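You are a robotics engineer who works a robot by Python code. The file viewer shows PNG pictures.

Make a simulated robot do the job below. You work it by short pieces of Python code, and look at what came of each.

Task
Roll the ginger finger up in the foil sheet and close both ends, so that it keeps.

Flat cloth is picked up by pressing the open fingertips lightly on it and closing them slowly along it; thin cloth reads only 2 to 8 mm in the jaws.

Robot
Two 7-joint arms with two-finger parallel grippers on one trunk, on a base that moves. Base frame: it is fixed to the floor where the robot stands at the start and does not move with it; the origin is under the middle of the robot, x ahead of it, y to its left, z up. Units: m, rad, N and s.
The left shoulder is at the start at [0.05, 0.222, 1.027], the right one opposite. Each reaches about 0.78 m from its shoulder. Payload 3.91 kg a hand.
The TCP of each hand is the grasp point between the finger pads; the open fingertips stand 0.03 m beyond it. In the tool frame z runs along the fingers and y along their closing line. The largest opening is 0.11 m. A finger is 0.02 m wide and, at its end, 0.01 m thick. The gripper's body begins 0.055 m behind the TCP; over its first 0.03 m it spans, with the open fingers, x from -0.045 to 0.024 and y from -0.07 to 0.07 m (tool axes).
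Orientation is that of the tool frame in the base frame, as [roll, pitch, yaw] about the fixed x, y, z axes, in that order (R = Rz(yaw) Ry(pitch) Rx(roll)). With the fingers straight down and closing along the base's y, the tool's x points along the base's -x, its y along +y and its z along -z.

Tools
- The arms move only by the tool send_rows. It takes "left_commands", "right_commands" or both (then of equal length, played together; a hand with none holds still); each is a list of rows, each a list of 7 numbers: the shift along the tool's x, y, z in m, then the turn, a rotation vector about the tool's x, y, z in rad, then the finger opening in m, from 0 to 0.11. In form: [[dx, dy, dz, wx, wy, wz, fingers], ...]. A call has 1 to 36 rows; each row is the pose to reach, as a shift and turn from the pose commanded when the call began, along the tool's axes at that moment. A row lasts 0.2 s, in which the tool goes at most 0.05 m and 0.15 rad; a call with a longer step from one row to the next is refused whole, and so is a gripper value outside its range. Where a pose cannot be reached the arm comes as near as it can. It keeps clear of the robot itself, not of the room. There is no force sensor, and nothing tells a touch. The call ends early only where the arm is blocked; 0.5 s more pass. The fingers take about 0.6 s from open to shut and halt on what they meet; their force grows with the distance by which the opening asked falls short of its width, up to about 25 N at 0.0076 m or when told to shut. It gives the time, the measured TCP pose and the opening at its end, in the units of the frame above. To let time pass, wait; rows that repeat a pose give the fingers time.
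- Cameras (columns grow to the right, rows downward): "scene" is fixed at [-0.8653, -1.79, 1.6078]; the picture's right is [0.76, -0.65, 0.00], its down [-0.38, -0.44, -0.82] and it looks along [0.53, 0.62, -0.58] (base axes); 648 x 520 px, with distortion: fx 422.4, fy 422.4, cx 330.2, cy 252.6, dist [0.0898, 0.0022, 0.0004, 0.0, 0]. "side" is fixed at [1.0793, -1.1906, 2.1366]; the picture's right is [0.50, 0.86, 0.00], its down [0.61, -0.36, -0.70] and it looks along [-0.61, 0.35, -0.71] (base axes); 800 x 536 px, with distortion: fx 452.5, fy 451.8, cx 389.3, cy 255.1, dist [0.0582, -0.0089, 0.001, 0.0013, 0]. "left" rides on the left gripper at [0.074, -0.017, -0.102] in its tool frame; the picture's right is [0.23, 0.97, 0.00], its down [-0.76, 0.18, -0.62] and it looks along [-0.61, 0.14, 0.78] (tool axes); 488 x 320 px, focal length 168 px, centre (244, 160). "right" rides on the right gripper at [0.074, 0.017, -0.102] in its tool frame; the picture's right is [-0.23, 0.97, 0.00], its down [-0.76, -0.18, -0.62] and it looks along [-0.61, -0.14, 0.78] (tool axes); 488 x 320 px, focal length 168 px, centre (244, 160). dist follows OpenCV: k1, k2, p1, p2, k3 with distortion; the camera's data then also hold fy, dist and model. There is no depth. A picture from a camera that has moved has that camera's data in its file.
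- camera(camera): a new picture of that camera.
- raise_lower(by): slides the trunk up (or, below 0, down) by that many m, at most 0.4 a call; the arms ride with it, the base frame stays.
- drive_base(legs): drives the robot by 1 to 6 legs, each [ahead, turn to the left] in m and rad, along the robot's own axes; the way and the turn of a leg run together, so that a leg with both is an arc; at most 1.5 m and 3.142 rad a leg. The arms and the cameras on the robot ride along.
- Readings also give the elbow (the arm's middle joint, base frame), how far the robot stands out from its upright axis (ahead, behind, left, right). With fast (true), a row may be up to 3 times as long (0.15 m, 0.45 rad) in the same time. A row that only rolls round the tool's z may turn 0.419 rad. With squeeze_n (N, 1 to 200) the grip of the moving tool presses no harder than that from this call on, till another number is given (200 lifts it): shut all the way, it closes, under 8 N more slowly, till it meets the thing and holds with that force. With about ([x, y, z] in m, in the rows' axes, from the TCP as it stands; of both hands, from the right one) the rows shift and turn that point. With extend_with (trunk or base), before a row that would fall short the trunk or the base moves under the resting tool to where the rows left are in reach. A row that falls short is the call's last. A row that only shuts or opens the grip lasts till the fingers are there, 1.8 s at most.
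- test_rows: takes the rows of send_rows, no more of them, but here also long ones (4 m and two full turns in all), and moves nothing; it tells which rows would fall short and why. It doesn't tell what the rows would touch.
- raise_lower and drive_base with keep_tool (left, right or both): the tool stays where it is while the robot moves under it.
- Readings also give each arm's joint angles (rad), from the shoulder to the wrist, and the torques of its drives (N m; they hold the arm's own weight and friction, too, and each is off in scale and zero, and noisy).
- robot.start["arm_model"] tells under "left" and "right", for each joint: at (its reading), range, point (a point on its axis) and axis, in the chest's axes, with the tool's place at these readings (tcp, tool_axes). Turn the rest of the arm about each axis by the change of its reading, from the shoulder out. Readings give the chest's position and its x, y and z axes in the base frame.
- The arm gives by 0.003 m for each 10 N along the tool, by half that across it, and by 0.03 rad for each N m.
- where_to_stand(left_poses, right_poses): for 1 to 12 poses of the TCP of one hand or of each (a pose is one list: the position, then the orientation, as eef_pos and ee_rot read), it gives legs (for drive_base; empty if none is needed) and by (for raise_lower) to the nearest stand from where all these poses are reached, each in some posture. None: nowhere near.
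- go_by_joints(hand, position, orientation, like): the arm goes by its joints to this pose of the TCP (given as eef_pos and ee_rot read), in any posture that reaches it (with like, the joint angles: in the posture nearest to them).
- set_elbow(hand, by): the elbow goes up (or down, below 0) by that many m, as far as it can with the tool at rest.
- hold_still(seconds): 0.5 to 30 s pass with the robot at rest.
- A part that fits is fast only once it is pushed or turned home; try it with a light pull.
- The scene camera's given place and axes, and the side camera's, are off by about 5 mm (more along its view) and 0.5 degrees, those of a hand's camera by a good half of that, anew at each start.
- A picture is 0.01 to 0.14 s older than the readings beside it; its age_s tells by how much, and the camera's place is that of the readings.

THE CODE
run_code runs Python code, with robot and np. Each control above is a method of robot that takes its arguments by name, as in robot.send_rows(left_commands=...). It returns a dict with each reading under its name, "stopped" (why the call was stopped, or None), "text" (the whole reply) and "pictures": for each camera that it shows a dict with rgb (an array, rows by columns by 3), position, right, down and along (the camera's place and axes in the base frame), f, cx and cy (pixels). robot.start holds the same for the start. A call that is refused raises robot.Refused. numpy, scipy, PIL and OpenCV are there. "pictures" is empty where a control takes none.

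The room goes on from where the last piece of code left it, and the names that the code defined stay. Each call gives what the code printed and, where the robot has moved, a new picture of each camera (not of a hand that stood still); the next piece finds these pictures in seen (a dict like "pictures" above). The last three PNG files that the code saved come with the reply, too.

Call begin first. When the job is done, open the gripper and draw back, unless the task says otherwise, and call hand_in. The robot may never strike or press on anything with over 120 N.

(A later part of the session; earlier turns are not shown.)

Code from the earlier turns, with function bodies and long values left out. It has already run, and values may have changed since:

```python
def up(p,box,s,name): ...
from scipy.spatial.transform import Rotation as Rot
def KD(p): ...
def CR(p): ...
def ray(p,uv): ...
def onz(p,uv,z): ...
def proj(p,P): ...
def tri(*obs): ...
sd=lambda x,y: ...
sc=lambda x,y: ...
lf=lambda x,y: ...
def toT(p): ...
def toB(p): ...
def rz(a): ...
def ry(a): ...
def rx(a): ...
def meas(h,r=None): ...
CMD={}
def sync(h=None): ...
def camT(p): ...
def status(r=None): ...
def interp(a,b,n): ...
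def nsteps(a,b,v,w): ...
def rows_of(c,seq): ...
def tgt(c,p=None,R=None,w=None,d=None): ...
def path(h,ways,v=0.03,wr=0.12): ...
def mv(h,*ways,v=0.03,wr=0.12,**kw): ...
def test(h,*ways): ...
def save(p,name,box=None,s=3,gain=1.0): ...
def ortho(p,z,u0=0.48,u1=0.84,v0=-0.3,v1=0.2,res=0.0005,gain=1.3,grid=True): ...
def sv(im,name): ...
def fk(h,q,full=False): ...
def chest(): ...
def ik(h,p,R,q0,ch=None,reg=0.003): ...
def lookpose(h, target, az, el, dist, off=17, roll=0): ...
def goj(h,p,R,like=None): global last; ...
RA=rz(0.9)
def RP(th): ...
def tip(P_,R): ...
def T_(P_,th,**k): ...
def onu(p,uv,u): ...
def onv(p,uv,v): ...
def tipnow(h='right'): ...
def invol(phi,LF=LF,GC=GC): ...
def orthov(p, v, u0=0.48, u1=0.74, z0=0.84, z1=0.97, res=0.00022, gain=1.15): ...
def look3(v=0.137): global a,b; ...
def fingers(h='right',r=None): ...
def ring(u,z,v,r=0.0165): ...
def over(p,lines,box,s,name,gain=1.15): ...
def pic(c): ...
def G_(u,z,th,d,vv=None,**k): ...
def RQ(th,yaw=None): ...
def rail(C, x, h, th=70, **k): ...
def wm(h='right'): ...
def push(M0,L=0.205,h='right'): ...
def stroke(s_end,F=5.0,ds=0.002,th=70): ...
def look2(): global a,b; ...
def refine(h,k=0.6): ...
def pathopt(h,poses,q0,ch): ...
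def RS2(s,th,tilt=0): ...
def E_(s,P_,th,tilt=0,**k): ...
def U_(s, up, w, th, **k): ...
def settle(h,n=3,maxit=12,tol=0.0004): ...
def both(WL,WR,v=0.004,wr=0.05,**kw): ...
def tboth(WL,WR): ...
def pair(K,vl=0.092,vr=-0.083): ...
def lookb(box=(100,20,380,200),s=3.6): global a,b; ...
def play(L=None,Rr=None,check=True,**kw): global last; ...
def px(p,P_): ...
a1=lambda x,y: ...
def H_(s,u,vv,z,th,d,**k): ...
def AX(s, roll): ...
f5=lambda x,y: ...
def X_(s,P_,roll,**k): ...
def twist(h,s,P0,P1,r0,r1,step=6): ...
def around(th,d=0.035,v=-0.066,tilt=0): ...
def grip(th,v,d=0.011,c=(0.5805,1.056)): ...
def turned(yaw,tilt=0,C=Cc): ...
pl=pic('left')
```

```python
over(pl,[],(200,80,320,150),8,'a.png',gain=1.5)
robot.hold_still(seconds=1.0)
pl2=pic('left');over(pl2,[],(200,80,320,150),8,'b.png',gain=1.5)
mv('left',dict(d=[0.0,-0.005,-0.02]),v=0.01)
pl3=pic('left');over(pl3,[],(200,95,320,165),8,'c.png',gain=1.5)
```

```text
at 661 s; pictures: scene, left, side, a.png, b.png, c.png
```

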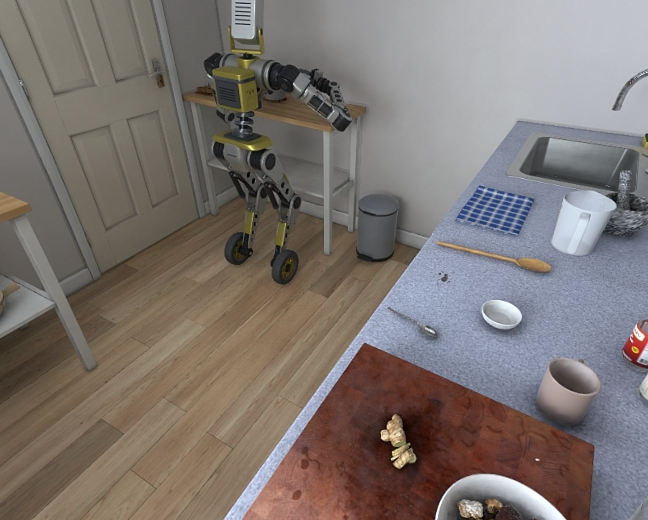

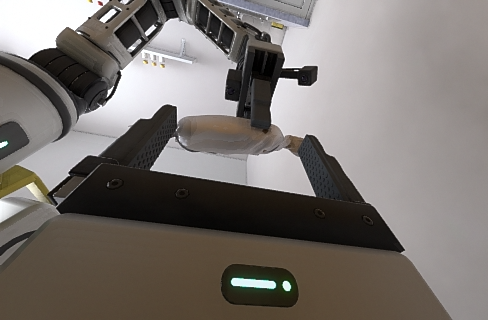

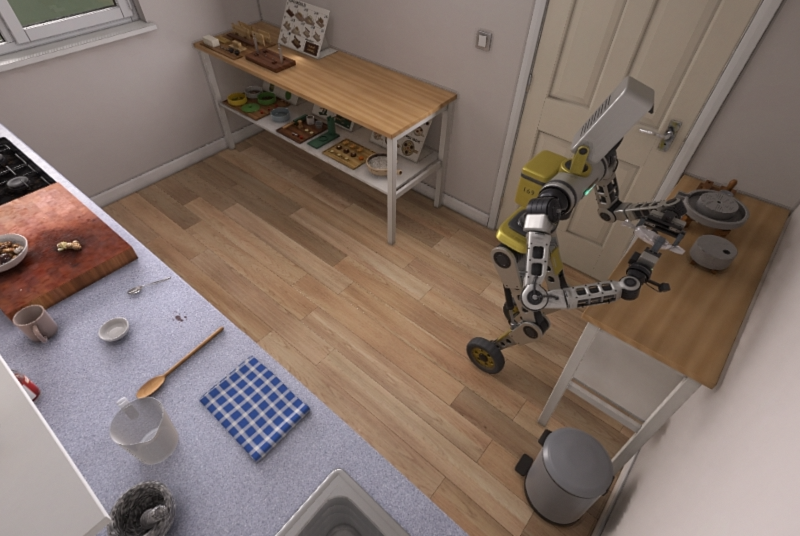

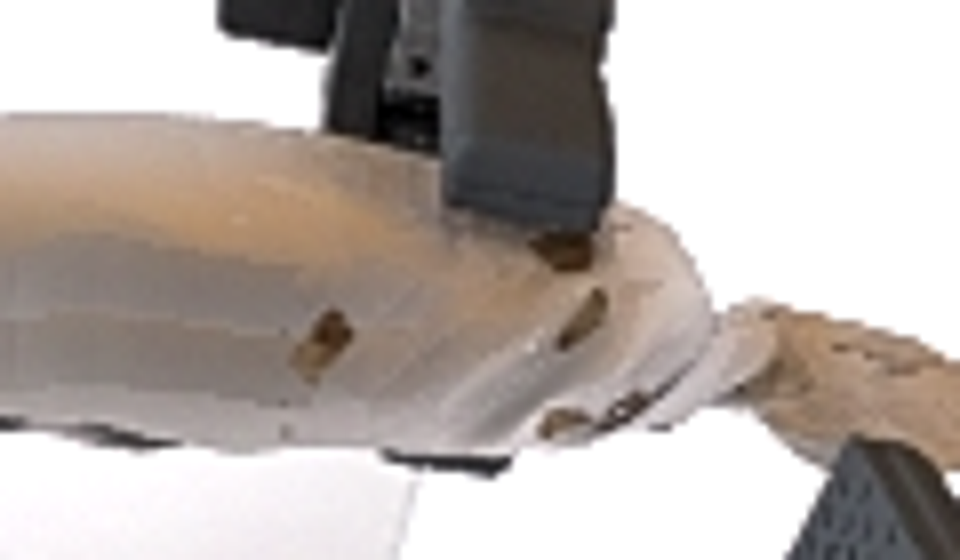

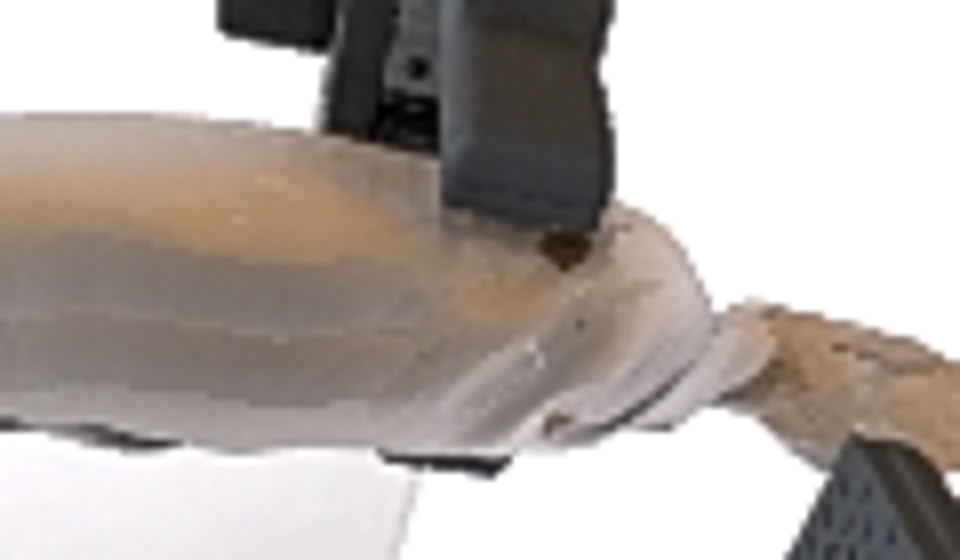

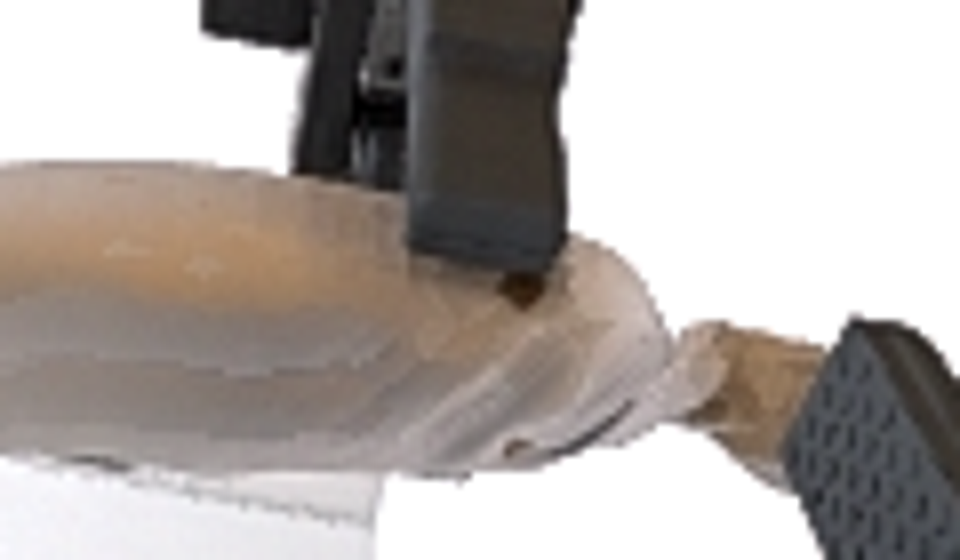

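```python
mv('left',X_(1,[0.58,0.03,1.07],0),v=0.012)
mv('right',turned(90,80,C=[0.58,-0.04,1.065]),turned(90,40),turned(90,0),v=0.012,wr=0.07)
mv('left',E_(1,[0.58,0.01,1.075],0,62),v=0.012,wr=0.08)
robot.hold_still(seconds=0.5)
pl=pic('left');print(pl['position'])
sv(orthov(pl,-0.035,0.48,0.70,1.0,1.11,0.00022,gain=1.1),'a.png')
status()
```

```text
[0.56000728 0.16189829 1.0737    ]
left p [0.5788 0.037  1.0897] err [-0.8  0.5  0.6] rerr [ 0.    -0.002  0.006] w 0.1099 z [ 0.02 -0.88 -0.47] y [1.   0.02 0.  ] q [ 0.76  0.47 -0.37  2.15  1.61 -1.48 -0.32] elb [0.47 0.35 0.96]
right p [ 0.6001 -0.0383  1.0795] err [-0.1  1.  -0.1] rerr [-0.003  0.005 -0.002] w 0.0331 z [-0.01  0.15 -0.99] y [ 0.01 -0.99 -0.15] q [ 1.71  0.44 -1.3   1.8   1.81 -1.72 -1.74] elb [ 0.54 -0.33  1.18]
at 670 s; pictures: scene, right, left, side, a.png
```

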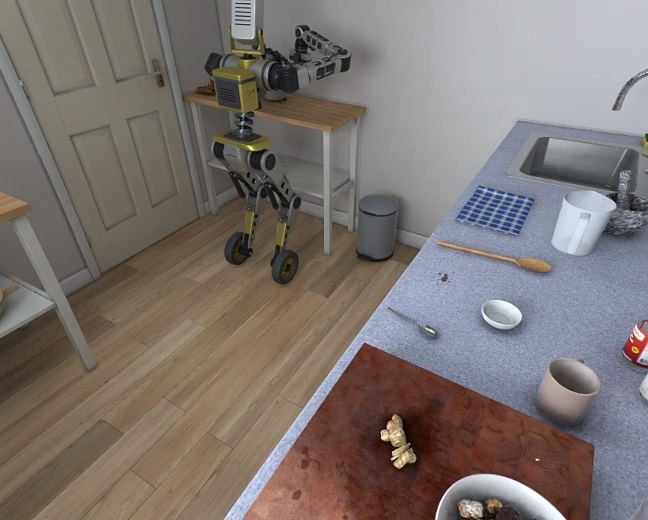

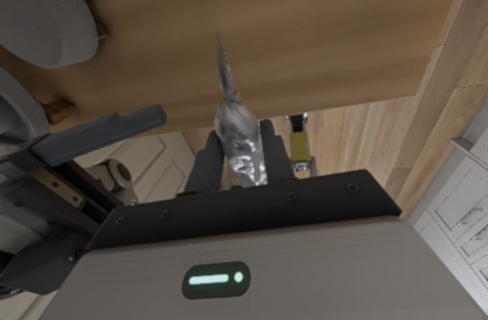

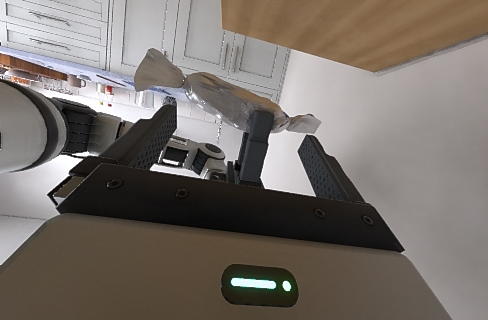

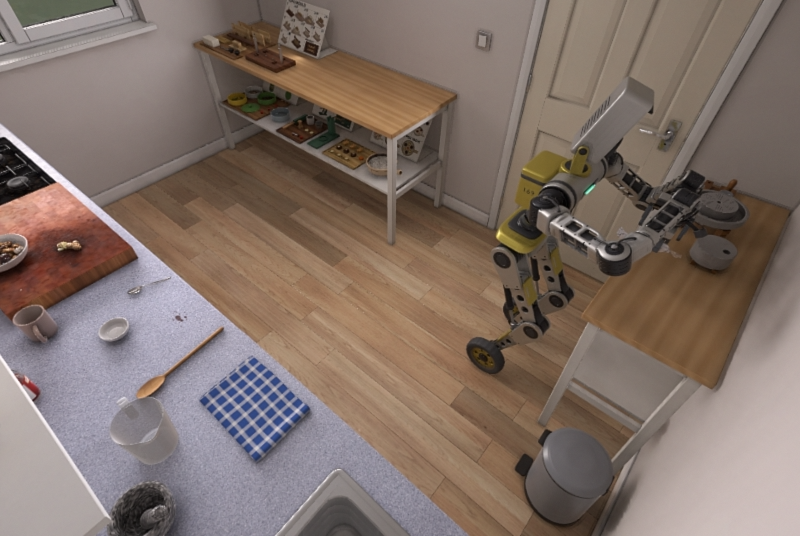

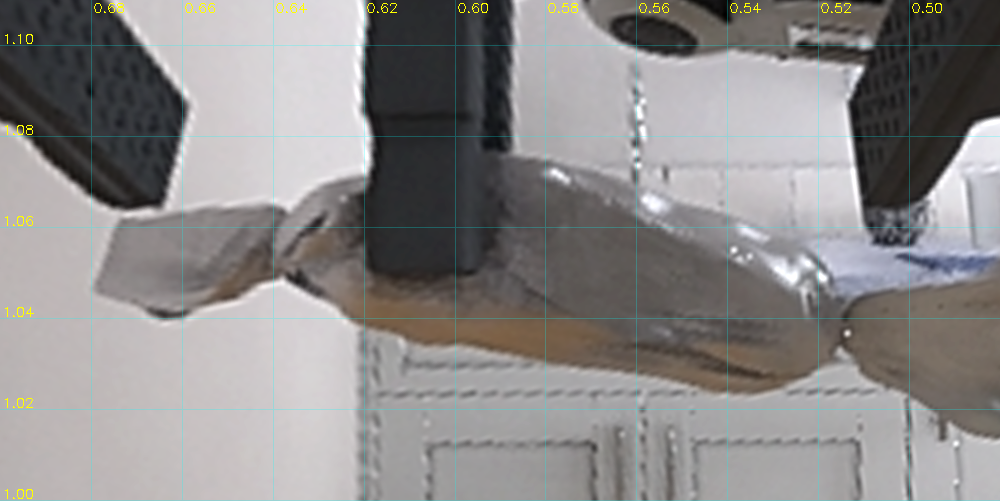

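```python
mv('left',E_(1,[0.58,0.13,1.10],0,50,w=0.08),v=0.015,wr=0.08)
W=[turned(45,5,C=[0.60,-0.05,1.03]),turned(0,10,C=[0.63,-0.06,0.98]),turned(0,10,C=[0.65,-0.06,0.903])]
test('right',*W)
mv('right',*W,v=0.01,wr=0.07)
refine('right',1)
test('left',E_(1,[0.60,0.10,0.97],0,35))
status()
g=pic('right');over(g,[],(130,0,350,200),4.5,'a.png')
```

```text
every row is in reach
every row is in reach
left p [0.5773 0.1519 1.1203] err [-2.4 -1.   1. ] rerr [-0.001 -0.009  0.007] w 0.0801 z [ 0.02 -0.77 -0.64] y [1.   0.02 0.01] q [ 0.88  0.76 -0.22  2.06  1.9  -1.71 -0.39] elb [0.44 0.42 1.02]
right p [ 0.6453 -0.0851  0.9241] err [0. 0. 0.] rerr [ 0. -0. -0.] w 0.0336 z [ 0.14  0.17 -0.97] y [-0.99  0.02 -0.14] q [ 1.48  0.64 -1.56  1.9   1.4  -1.35 -0.3 ] elb [ 0.51 -0.38  1.12]
at 680 s; pictures: scene, right, left, side, a.png
```

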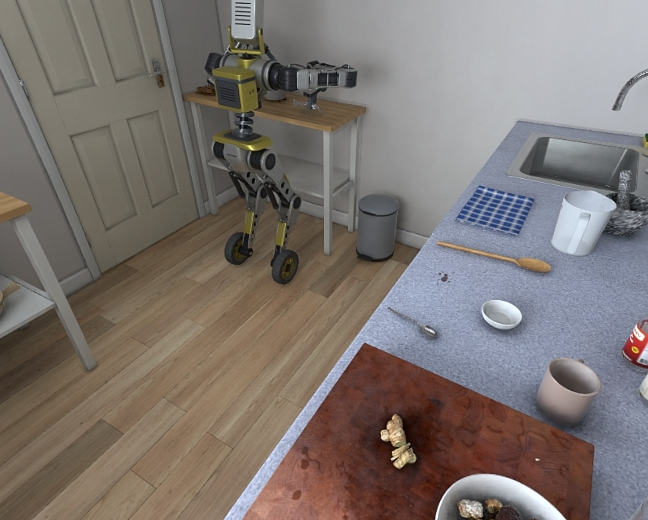

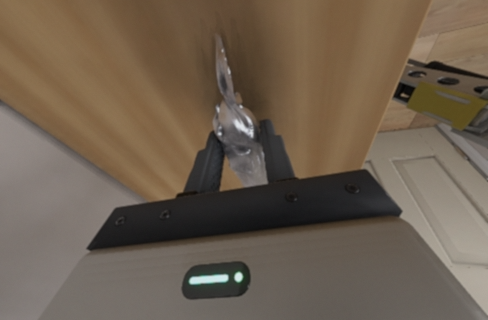

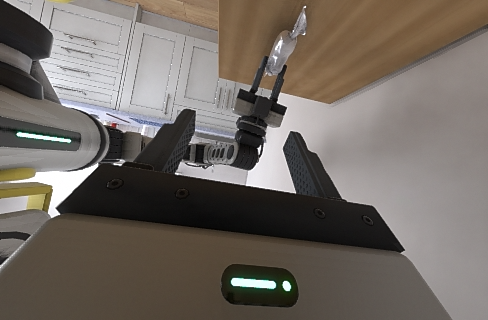

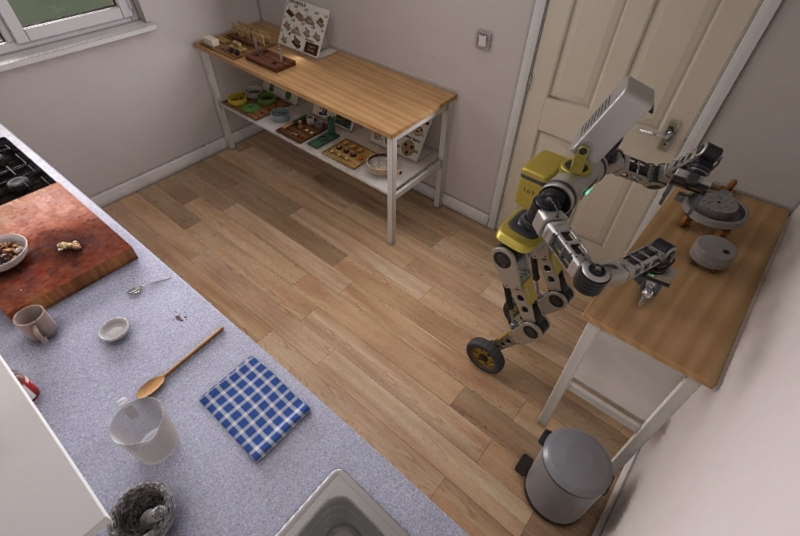

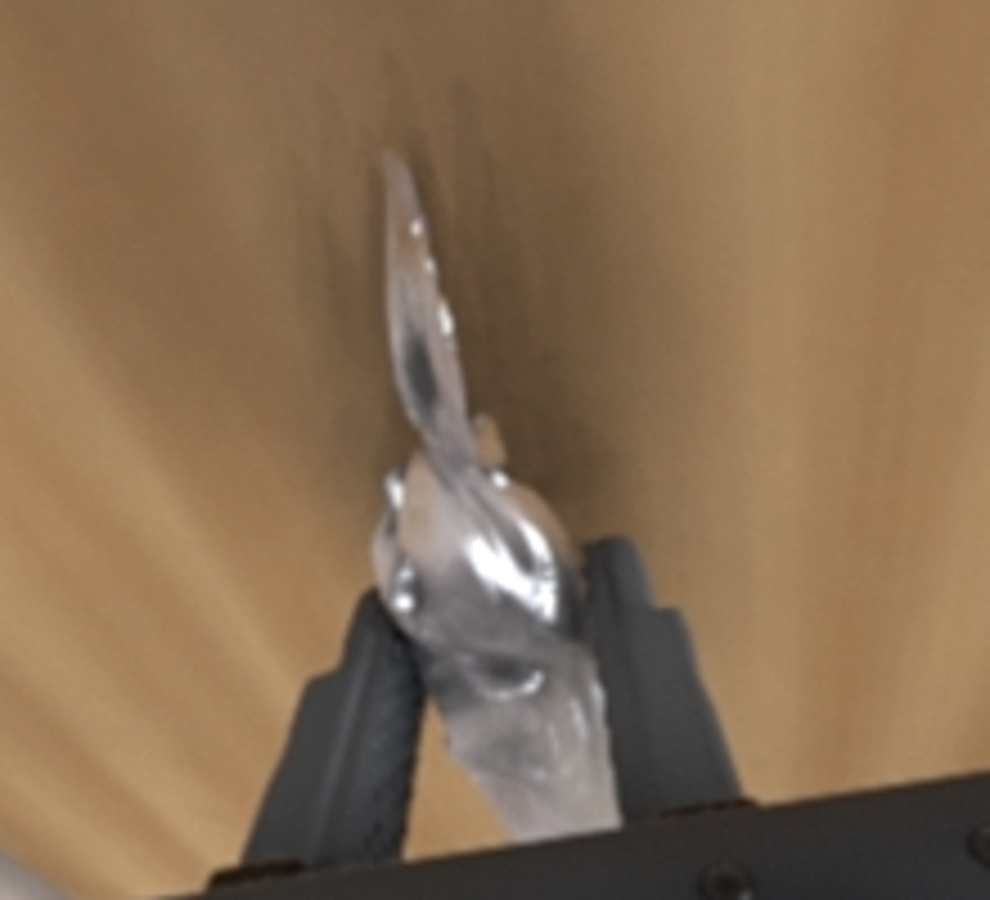

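```python
for dz in (-0.012,-0.004,-0.002,-0.002,-0.002,-0.002):
    mv('right',dict(d=[0,0,dz],n=3))
    p,R=meas('right');print(CMD['right'][0][2].round(4),p.round(4),((p-CMD['right'][0])*1000).round(1),np.round(Rot.from_matrix(R@CMD['right'][1].T).as_rotvec(),3))
    if dz==-0.004: g=pic('right');over(g,[],(130,0,350,200),4.5,'a.png')
    if p[2]<0.9025: break
g=pic('right');over(g,[],(130,0,350,200),4.5,'b.png')
pl=pic('left');over(pl,[],(220,0,340,110),8,'c.png')
status()
```

```text
0.9121 [ 0.6458 -0.0843  0.9114] [ 0.5  0.8 -0.7] [ 0. -0. -0.]
0.9081 [ 0.6457 -0.0831  0.9085] [0.3 2.  0.4] [ 0. -0. -0.]
0.9061 [ 0.6453 -0.0836  0.9055] [-0.   1.5 -0.6] [ 0. -0. -0.]
0.9041 [ 0.6452 -0.0827  0.9037] [-0.1  2.3 -0.4] [ 0. -0. -0.]
0.9021 [ 0.6465 -0.0838  0.9032] [1.1 1.2 1.1] [ 0. -0. -0.]
0.9001 [ 0.6457 -0.083   0.9004] [0.4 2.1 0.3] [ 0.002  0.    -0.   ]
left p [0.5773 0.1518 1.1204] err [-2.4 -1.1  1.1] rerr [-0.003 -0.009  0.008] w 0.0801 z [ 0.02 -0.77 -0.64] y [1.   0.02 0.01] q [ 0.88  0.76 -0.22  2.06  1.9  -1.71 -0.39] elb [0.44 0.42 1.02]
right p [ 0.6457 -0.083   0.9004] err [0.4 2.1 0.3] rerr [ 0.002  0.    -0.   ] w 0.0336 z [ 0.14  0.17 -0.97] y [-0.99  0.02 -0.14] q [ 1.43  0.64 -1.58  1.89  1.35 -1.31 -0.3 ] elb [ 0.51 -0.38  1.1 ]
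at 685 s; pictures: scene, right, side, a.png, b.png, c.png
```

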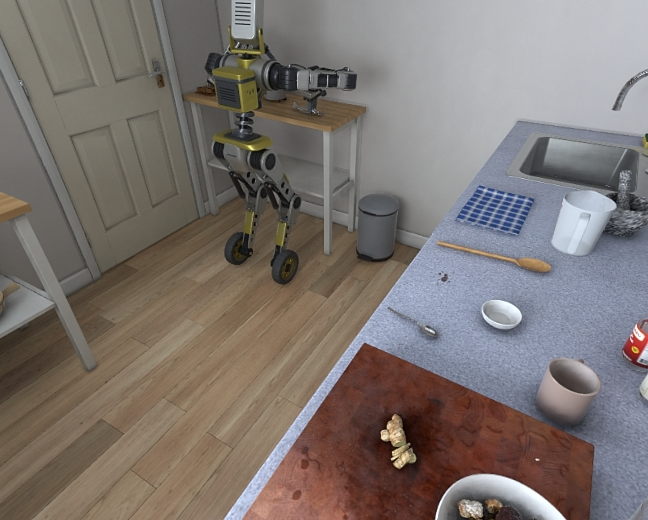

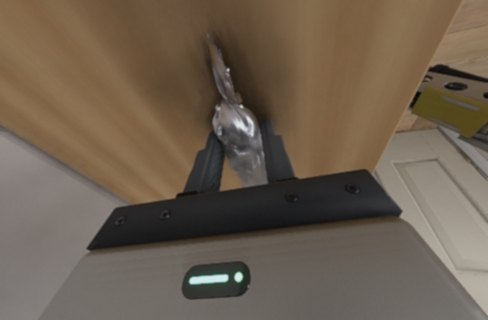

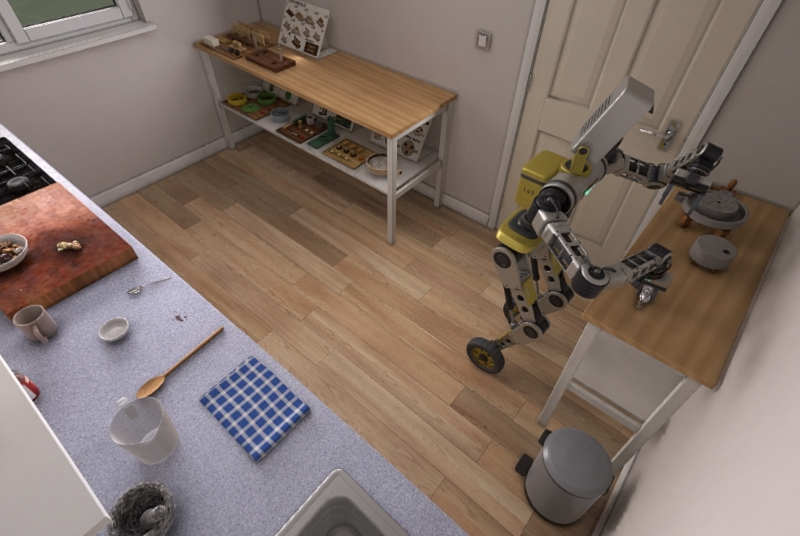

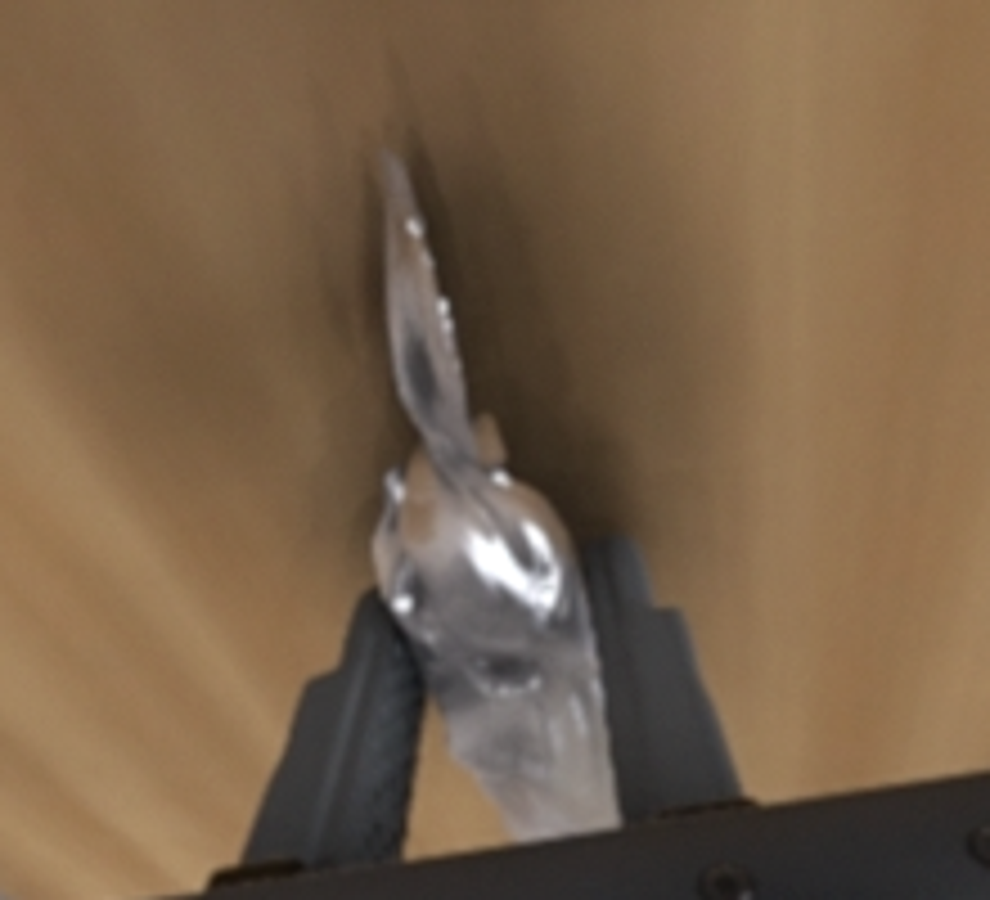

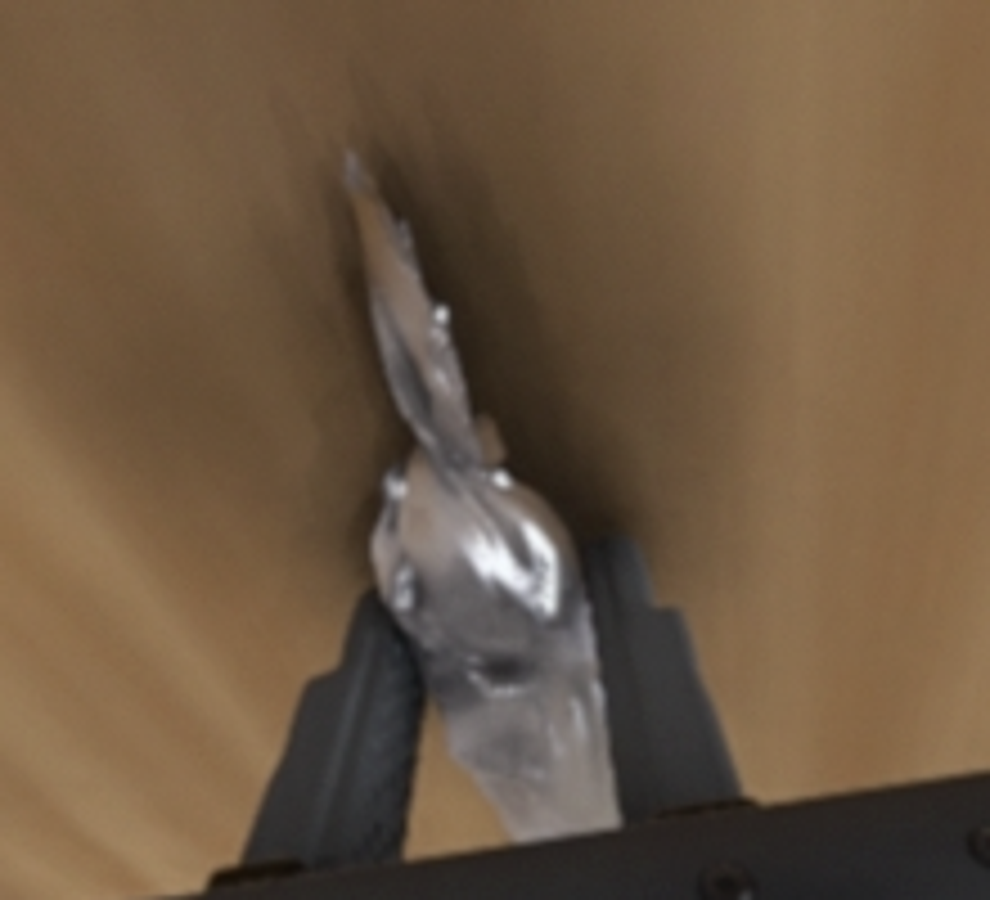

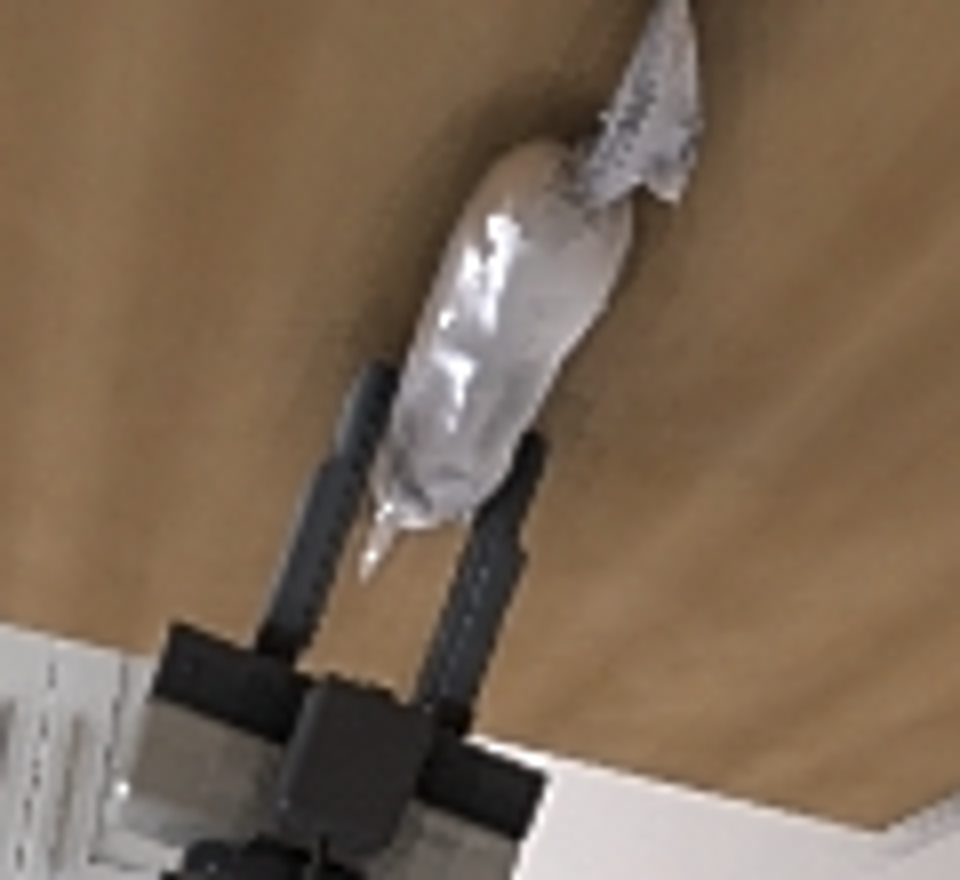

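```python
mv('right',dict(d=[0,0,-0.002],n=3))
p,R=meas('right');print(p.round(4),((p-CMD['right'][0])*1000).round(1))
mv('right',dict(w=0.028,n=2),dict(w=0.040,n=10))
g=pic('right');over(g,[],(130,0,350,200),4.5,'a.png')
mv('right',dict(w=0.058,d=[0,0,0.002],n=6),dict(n=2))
status()
mv('right',dict(d=[-0.004,-0.005,0.03]),dict(d=[-0.002,0.0,0.03],w=0.09),v=0.008)
g=pic('right');over(g,[],(130,0,350,200),4.5,'b.png')
pl=pic('left');over(pl,[],(220,0,340,110),8,'c.png')
status()
```

```text
[ 0.6459 -0.0829  0.8999] [0.6 2.1 1.8]
left p [0.5773 0.1518 1.1204] err [-2.4 -1.1  1.1] rerr [-0.004 -0.007  0.007] w 0.0801 z [ 0.02 -0.77 -0.64] y [1.   0.02 0.01] q [ 0.88  0.76 -0.22  2.06  1.9  -1.71 -0.39] elb [0.44 0.42 1.02]
right p [ 0.6455 -0.085   0.8994] err [ 0.1  0.1 -0.7] rerr [ 0.    -0.001 -0.   ] w 0.0582 z [ 0.14  0.17 -0.97] y [-0.99  0.02 -0.14] q [ 1.43  0.64 -1.58  1.89  1.35 -1.31 -0.3 ] elb [ 0.51 -0.38  1.1 ]
left p [0.5773 0.1519 1.1204] err [-2.4 -1.   1.1] rerr [-0.004 -0.007  0.007] w 0.0801 z [ 0.02 -0.77 -0.64] y [1.   0.02 0.01] q [ 0.87  0.76 -0.22  2.07  1.9  -1.71 -0.4 ] elb [0.44 0.42 1.01]
right p [ 0.6403 -0.0889  0.9605] err [1.  1.2 0.4] rerr [ 0.    -0.001 -0.002] w 0.0895 z [ 0.14  0.17 -0.97] y [-0.99  0.02 -0.14] q [ 1.52  0.66 -1.51  1.94  1.46 -1.41 -0.29] elb [ 0.51 -0.39  1.13]
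at 693 s; pictures: scene, right, side, a.png, b.png, c.png
```

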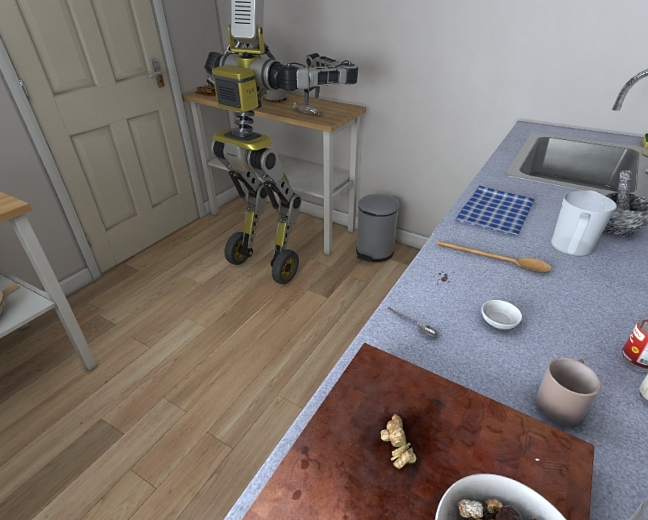

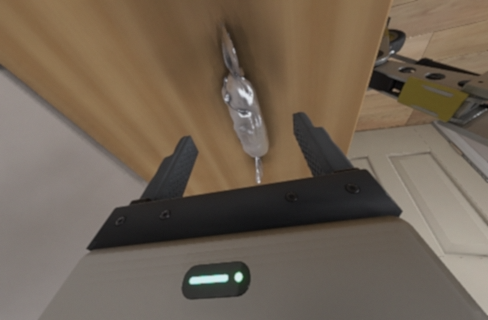

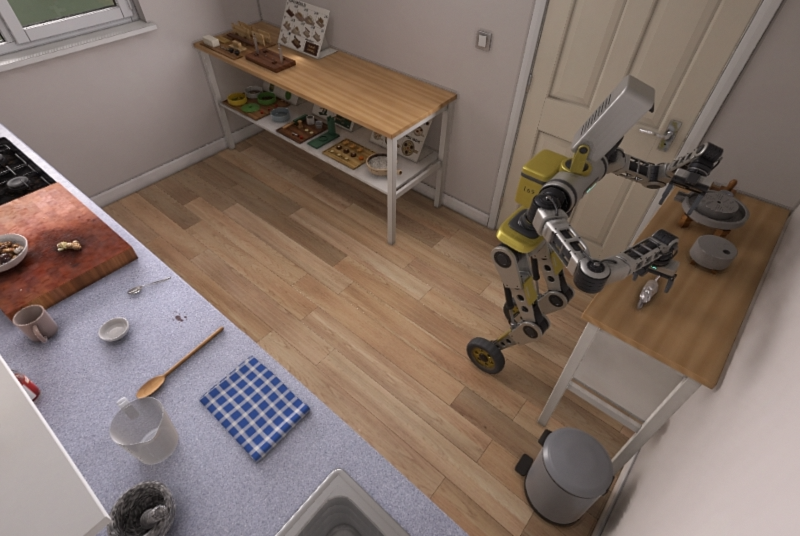

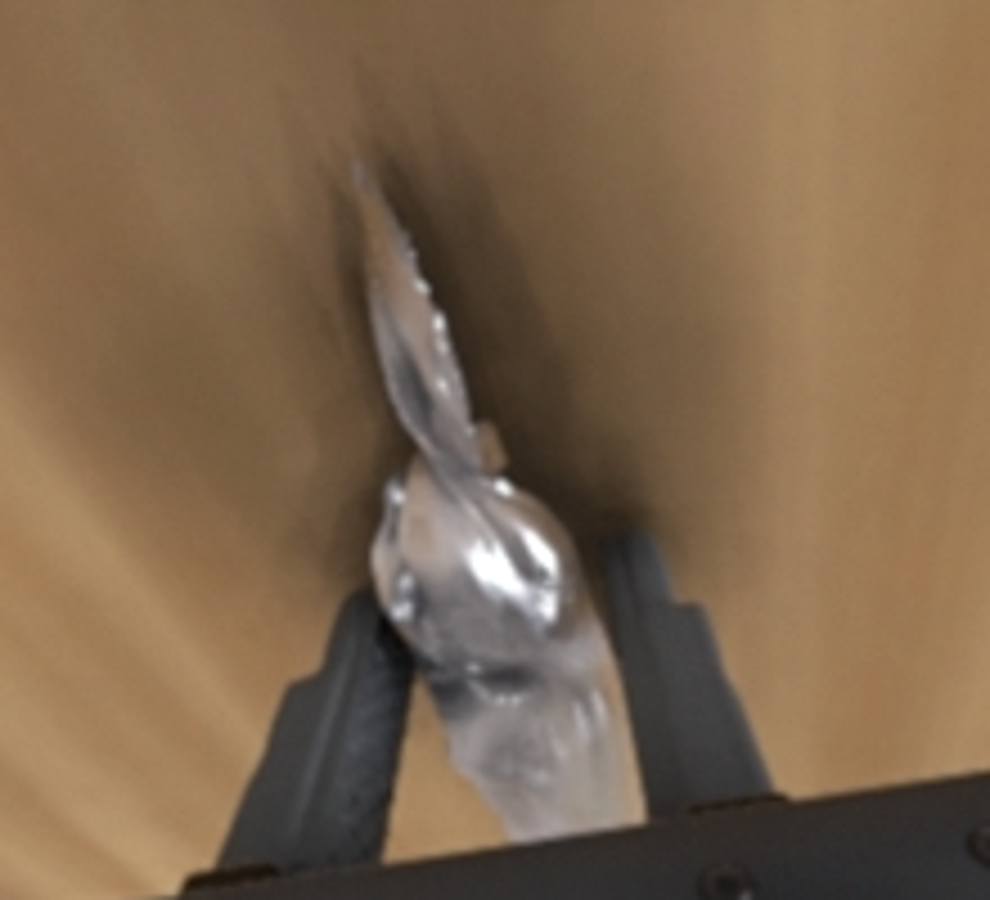

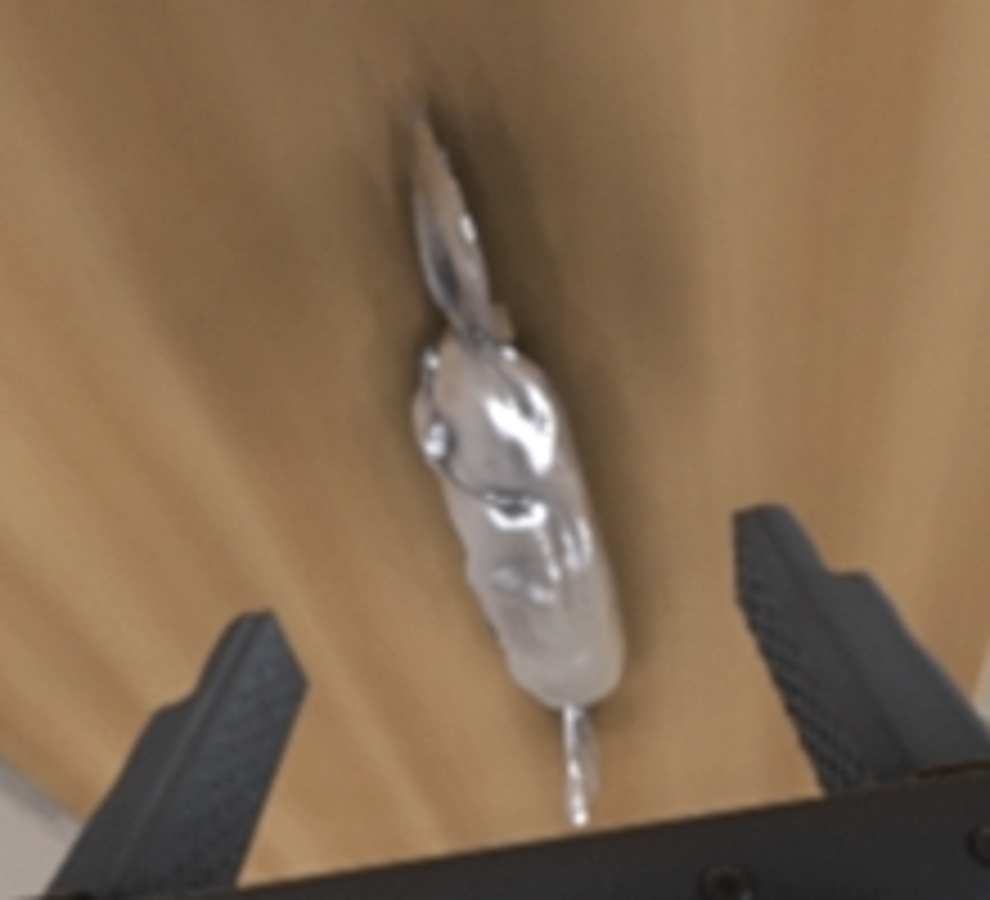

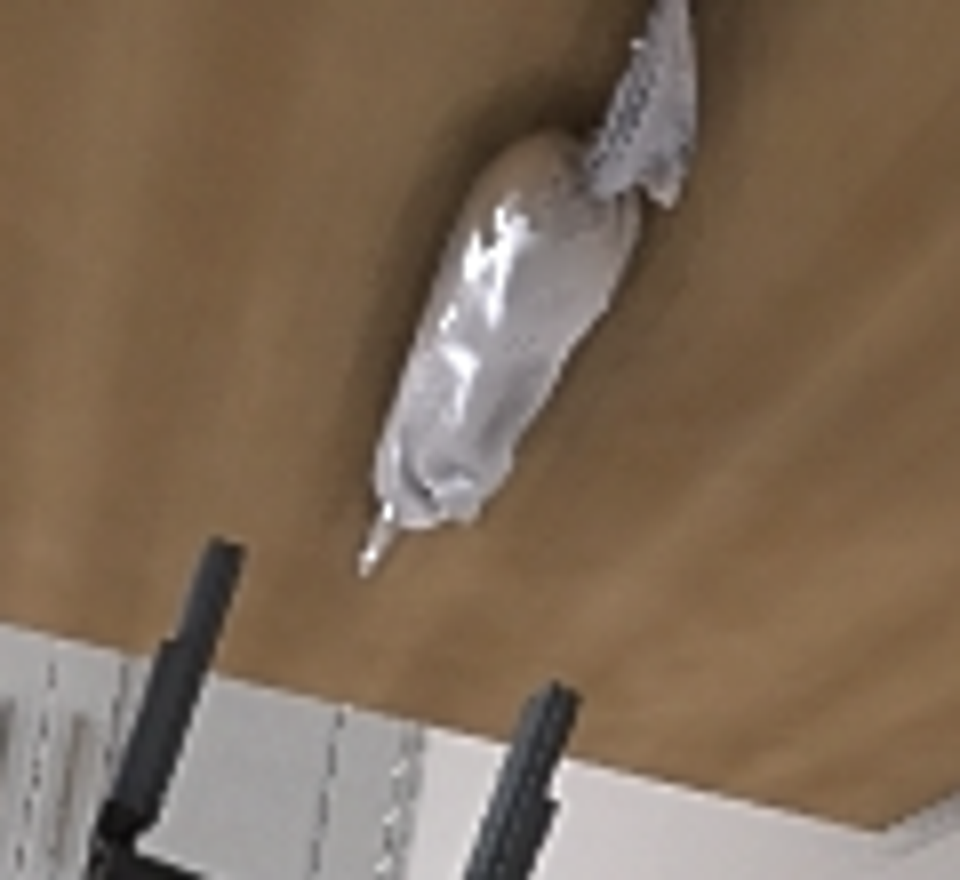

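```python
mv('right',E_(-1,[0.62,-0.16,1.0],5,10),E_(-1,[0.56,-0.33,1.08],5,10),v=0.02,wr=0.08)
def LV(yaw,P,tilt=0):
    R=RA@rz(yaw)@RA.T@RS2(1,0,tilt);return dict(p=tip(P,R),R=R)
W=[E_(1,[0.60,0.03,1.05],0,20,w=0.11),LV(45,[0.64,-0.04,0.99]),LV(90,[0.69,-0.075,0.925],0)]
test('left',*W)
mv('left',*W,v=0.015,wr=0.09)
robot.hold_still(seconds=1.0)
pl=pic('left');print(pl['position']);over(pl,[],(100,0,380,180),3.5,'a.png',gain=1.15)
status()
```

```text
every row is in reach
[ 0.61735636 -0.09234783  1.0587    ]
left p [ 0.6911 -0.0752  0.9559] err [ 1.1 -0.2  0.9] rerr [-0.008 -0.003  0.005] w 0.1099 z [ 0.   -0.01 -1.  ] y [-0.02  1.   -0.01] q [ 1.52 -0.06 -1.45  1.11  1.47 -1.65  1.19] elb [0.56 0.18 1.12]
right p [ 0.5584 -0.3329  1.1098] err [0.9 2.3 0.4] rerr [-0.003 -0.004  0.002] w 0.0895 z [ 0.09  0.17 -0.98] y [-1.   -0.02 -0.09] q [ 1.86  1.39 -1.33  2.    1.94 -1.85 -0.89] elb [ 0.33 -0.51  1.17]
at 704 s; pictures: scene, right, left, side, a.png
```

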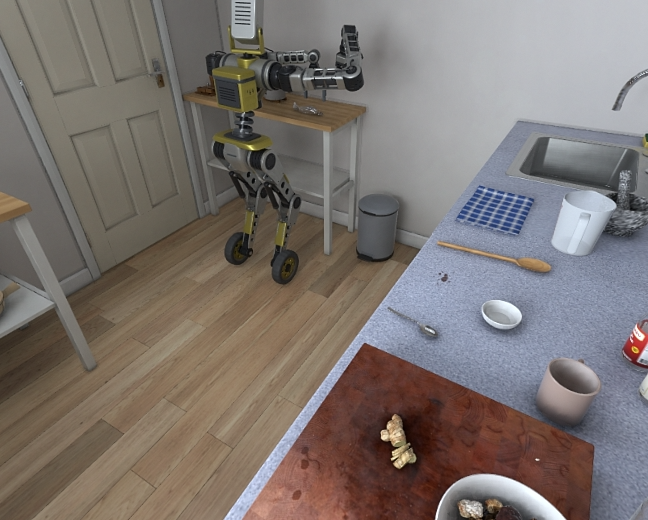

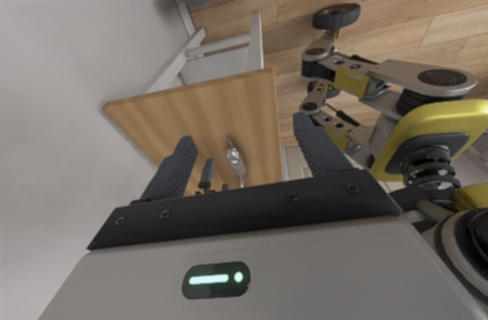

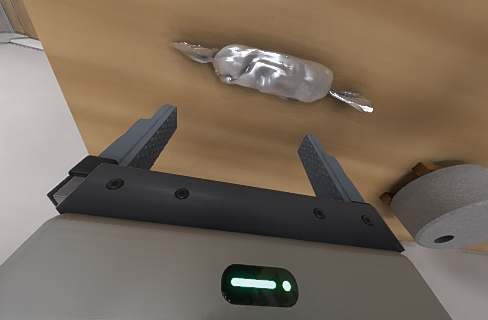

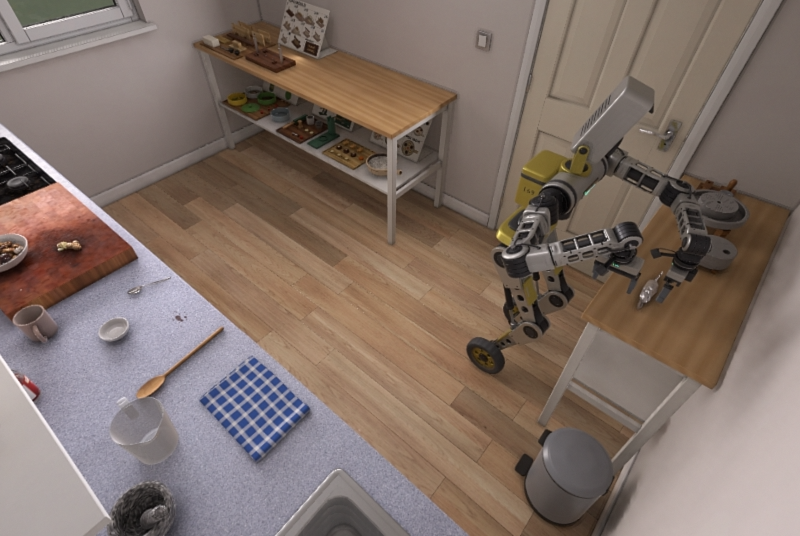

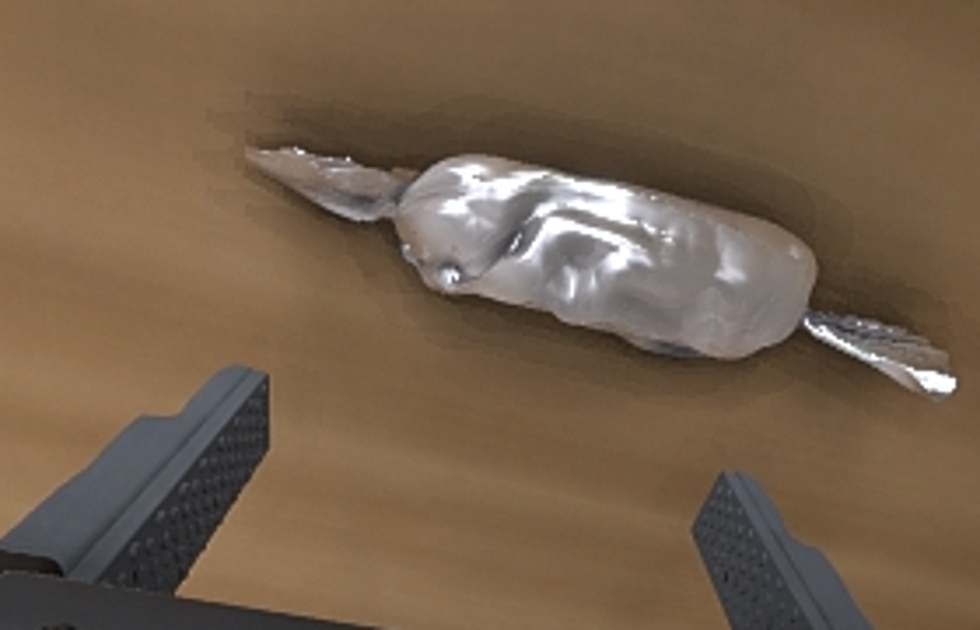

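```python
mv('right',E_(-1,[0.52,-0.40,1.10],5,10),v=0.02)
W=[LV(90,[0.695,-0.165,0.915],0)]
test('left',*W)
mv('left',*W,v=0.012,wr=0.09)
robot.hold_still(seconds=1.0)
pl=pic('left');print(pl['position']);over(pl,[],(210,20,350,120),7,'a.png',gain=1.25)
status()
```

```text
left hand would fall short: row 1 (row 1: joint 2 at its end (1 is at the shoulder); short by 0.011 m and 0.0 rad; no clear posture reaches the last pose from here; it does with the base 0.1 m ahead and 0.0 to the left; it does with the tool turned by [0.087, -0.244, 0.0] rad about the base axes; with extend_with the robot looks for a place from which the rows are in reach)
Traceback (most recent call last):
  File "code115", line 4, in <module>
    mv('left',*W,v=0.012,wr=0.09)
    ~~^^^^^^^^^^^^^^^^^^^^^^^^^^^
  File "code4", line 66, in mv
    return play(**{('L' if h=='left' else 'Rr'):s},**kw)
  File "code60", line 12, in play
    if 'every row' not in t: raise RuntimeError(t[:400])
                             ^^^^^^^^^^^^^^^^^^^^^^^^^^^
RuntimeError: left hand would fall short: row 8 (row 8: joint 2 at its end (1 is at the shoulder); short by 0.012 m and 0.0 rad; no clear posture reaches the last pose from here; it does with the base 0.1 m ahead and 0.0 to the left; it does with the tool turned by [0.087, -0.244, 0.0] rad about the base axes; with extend_with the robot looks for a place from which the rows are in reach)
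at 705 s; pictures: scene, right, side
```

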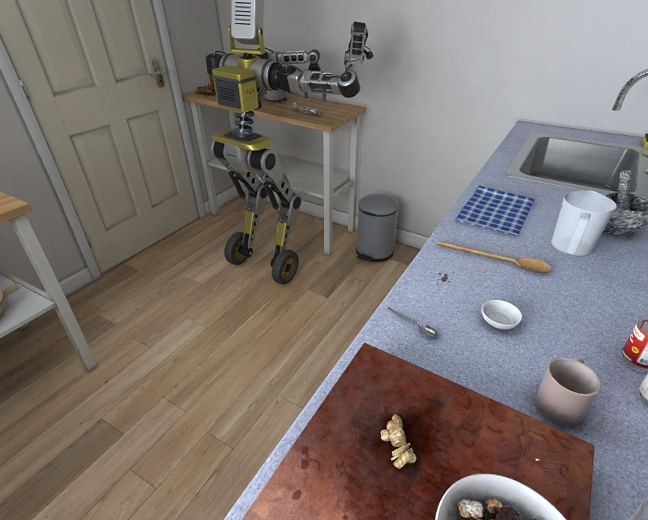

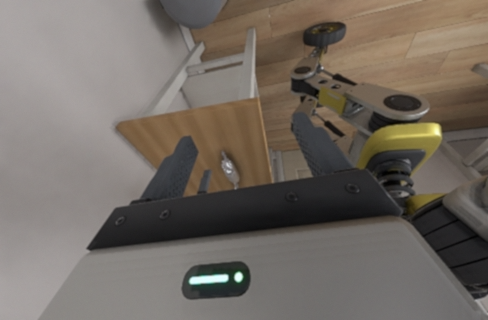

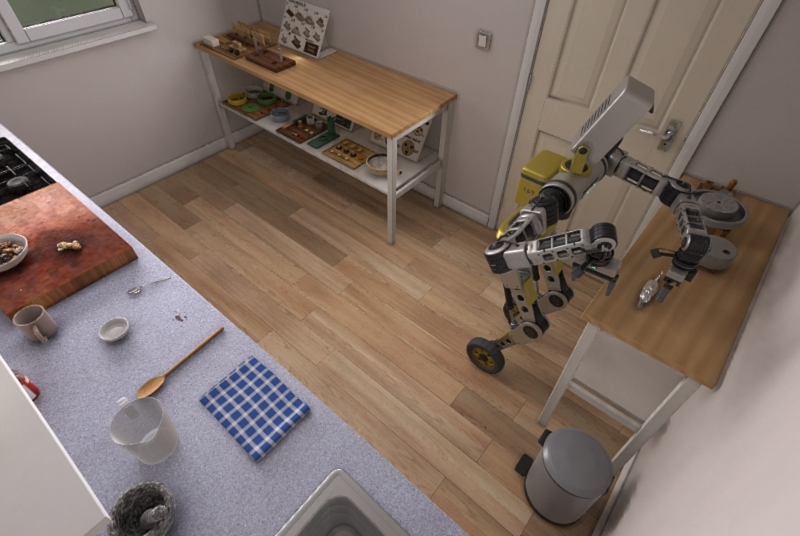

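```python
R=RA@ry(-20)@rz(90)@RA.T@RS2(1,0,0)
W=[dict(p=tip([0.675,-0.145,0.92],R),R=R)]
test('left',*W)
mv('left',*W,v=0.012,wr=0.06)
robot.hold_still(seconds=1.0)
pl=pic('left');print(pl['position']);q=proj(pl,[[0.648,-0.10,0.88]])[0]
over(pl,[],(int(q[0]-65),int(q[1]-45),int(q[0]+95),int(q[1]+55)),6,'a.png',gain=1.25)
status()
```

```text
every row is in reach
[ 0.56088055 -0.16347787  1.0208    ]
left p [ 0.6633 -0.1471  0.9481] err [-1.4 -2.  -0.1] rerr [-0.007 -0.001  0.002] w 0.1099 z [ 0.34 -0.   -0.94] y [-0.02  1.   -0.01] q [ 1.57 -0.21 -1.59  1.25  1.23 -1.52  1.5 ] elb [0.55 0.14 1.13]
right p [ 0.5193 -0.4041  1.13  ] err [1.7 1.2 0.6] rerr [-0.003 -0.004  0.002] w 0.0895 z [ 0.09  0.17 -0.98] y [-1.   -0.02 -0.09] q [ 1.9   1.56 -1.25  1.92  1.96 -2.01 -1.09] elb [ 0.28 -0.52  1.15]
at 708 s; pictures: scene, left, side, a.png
```

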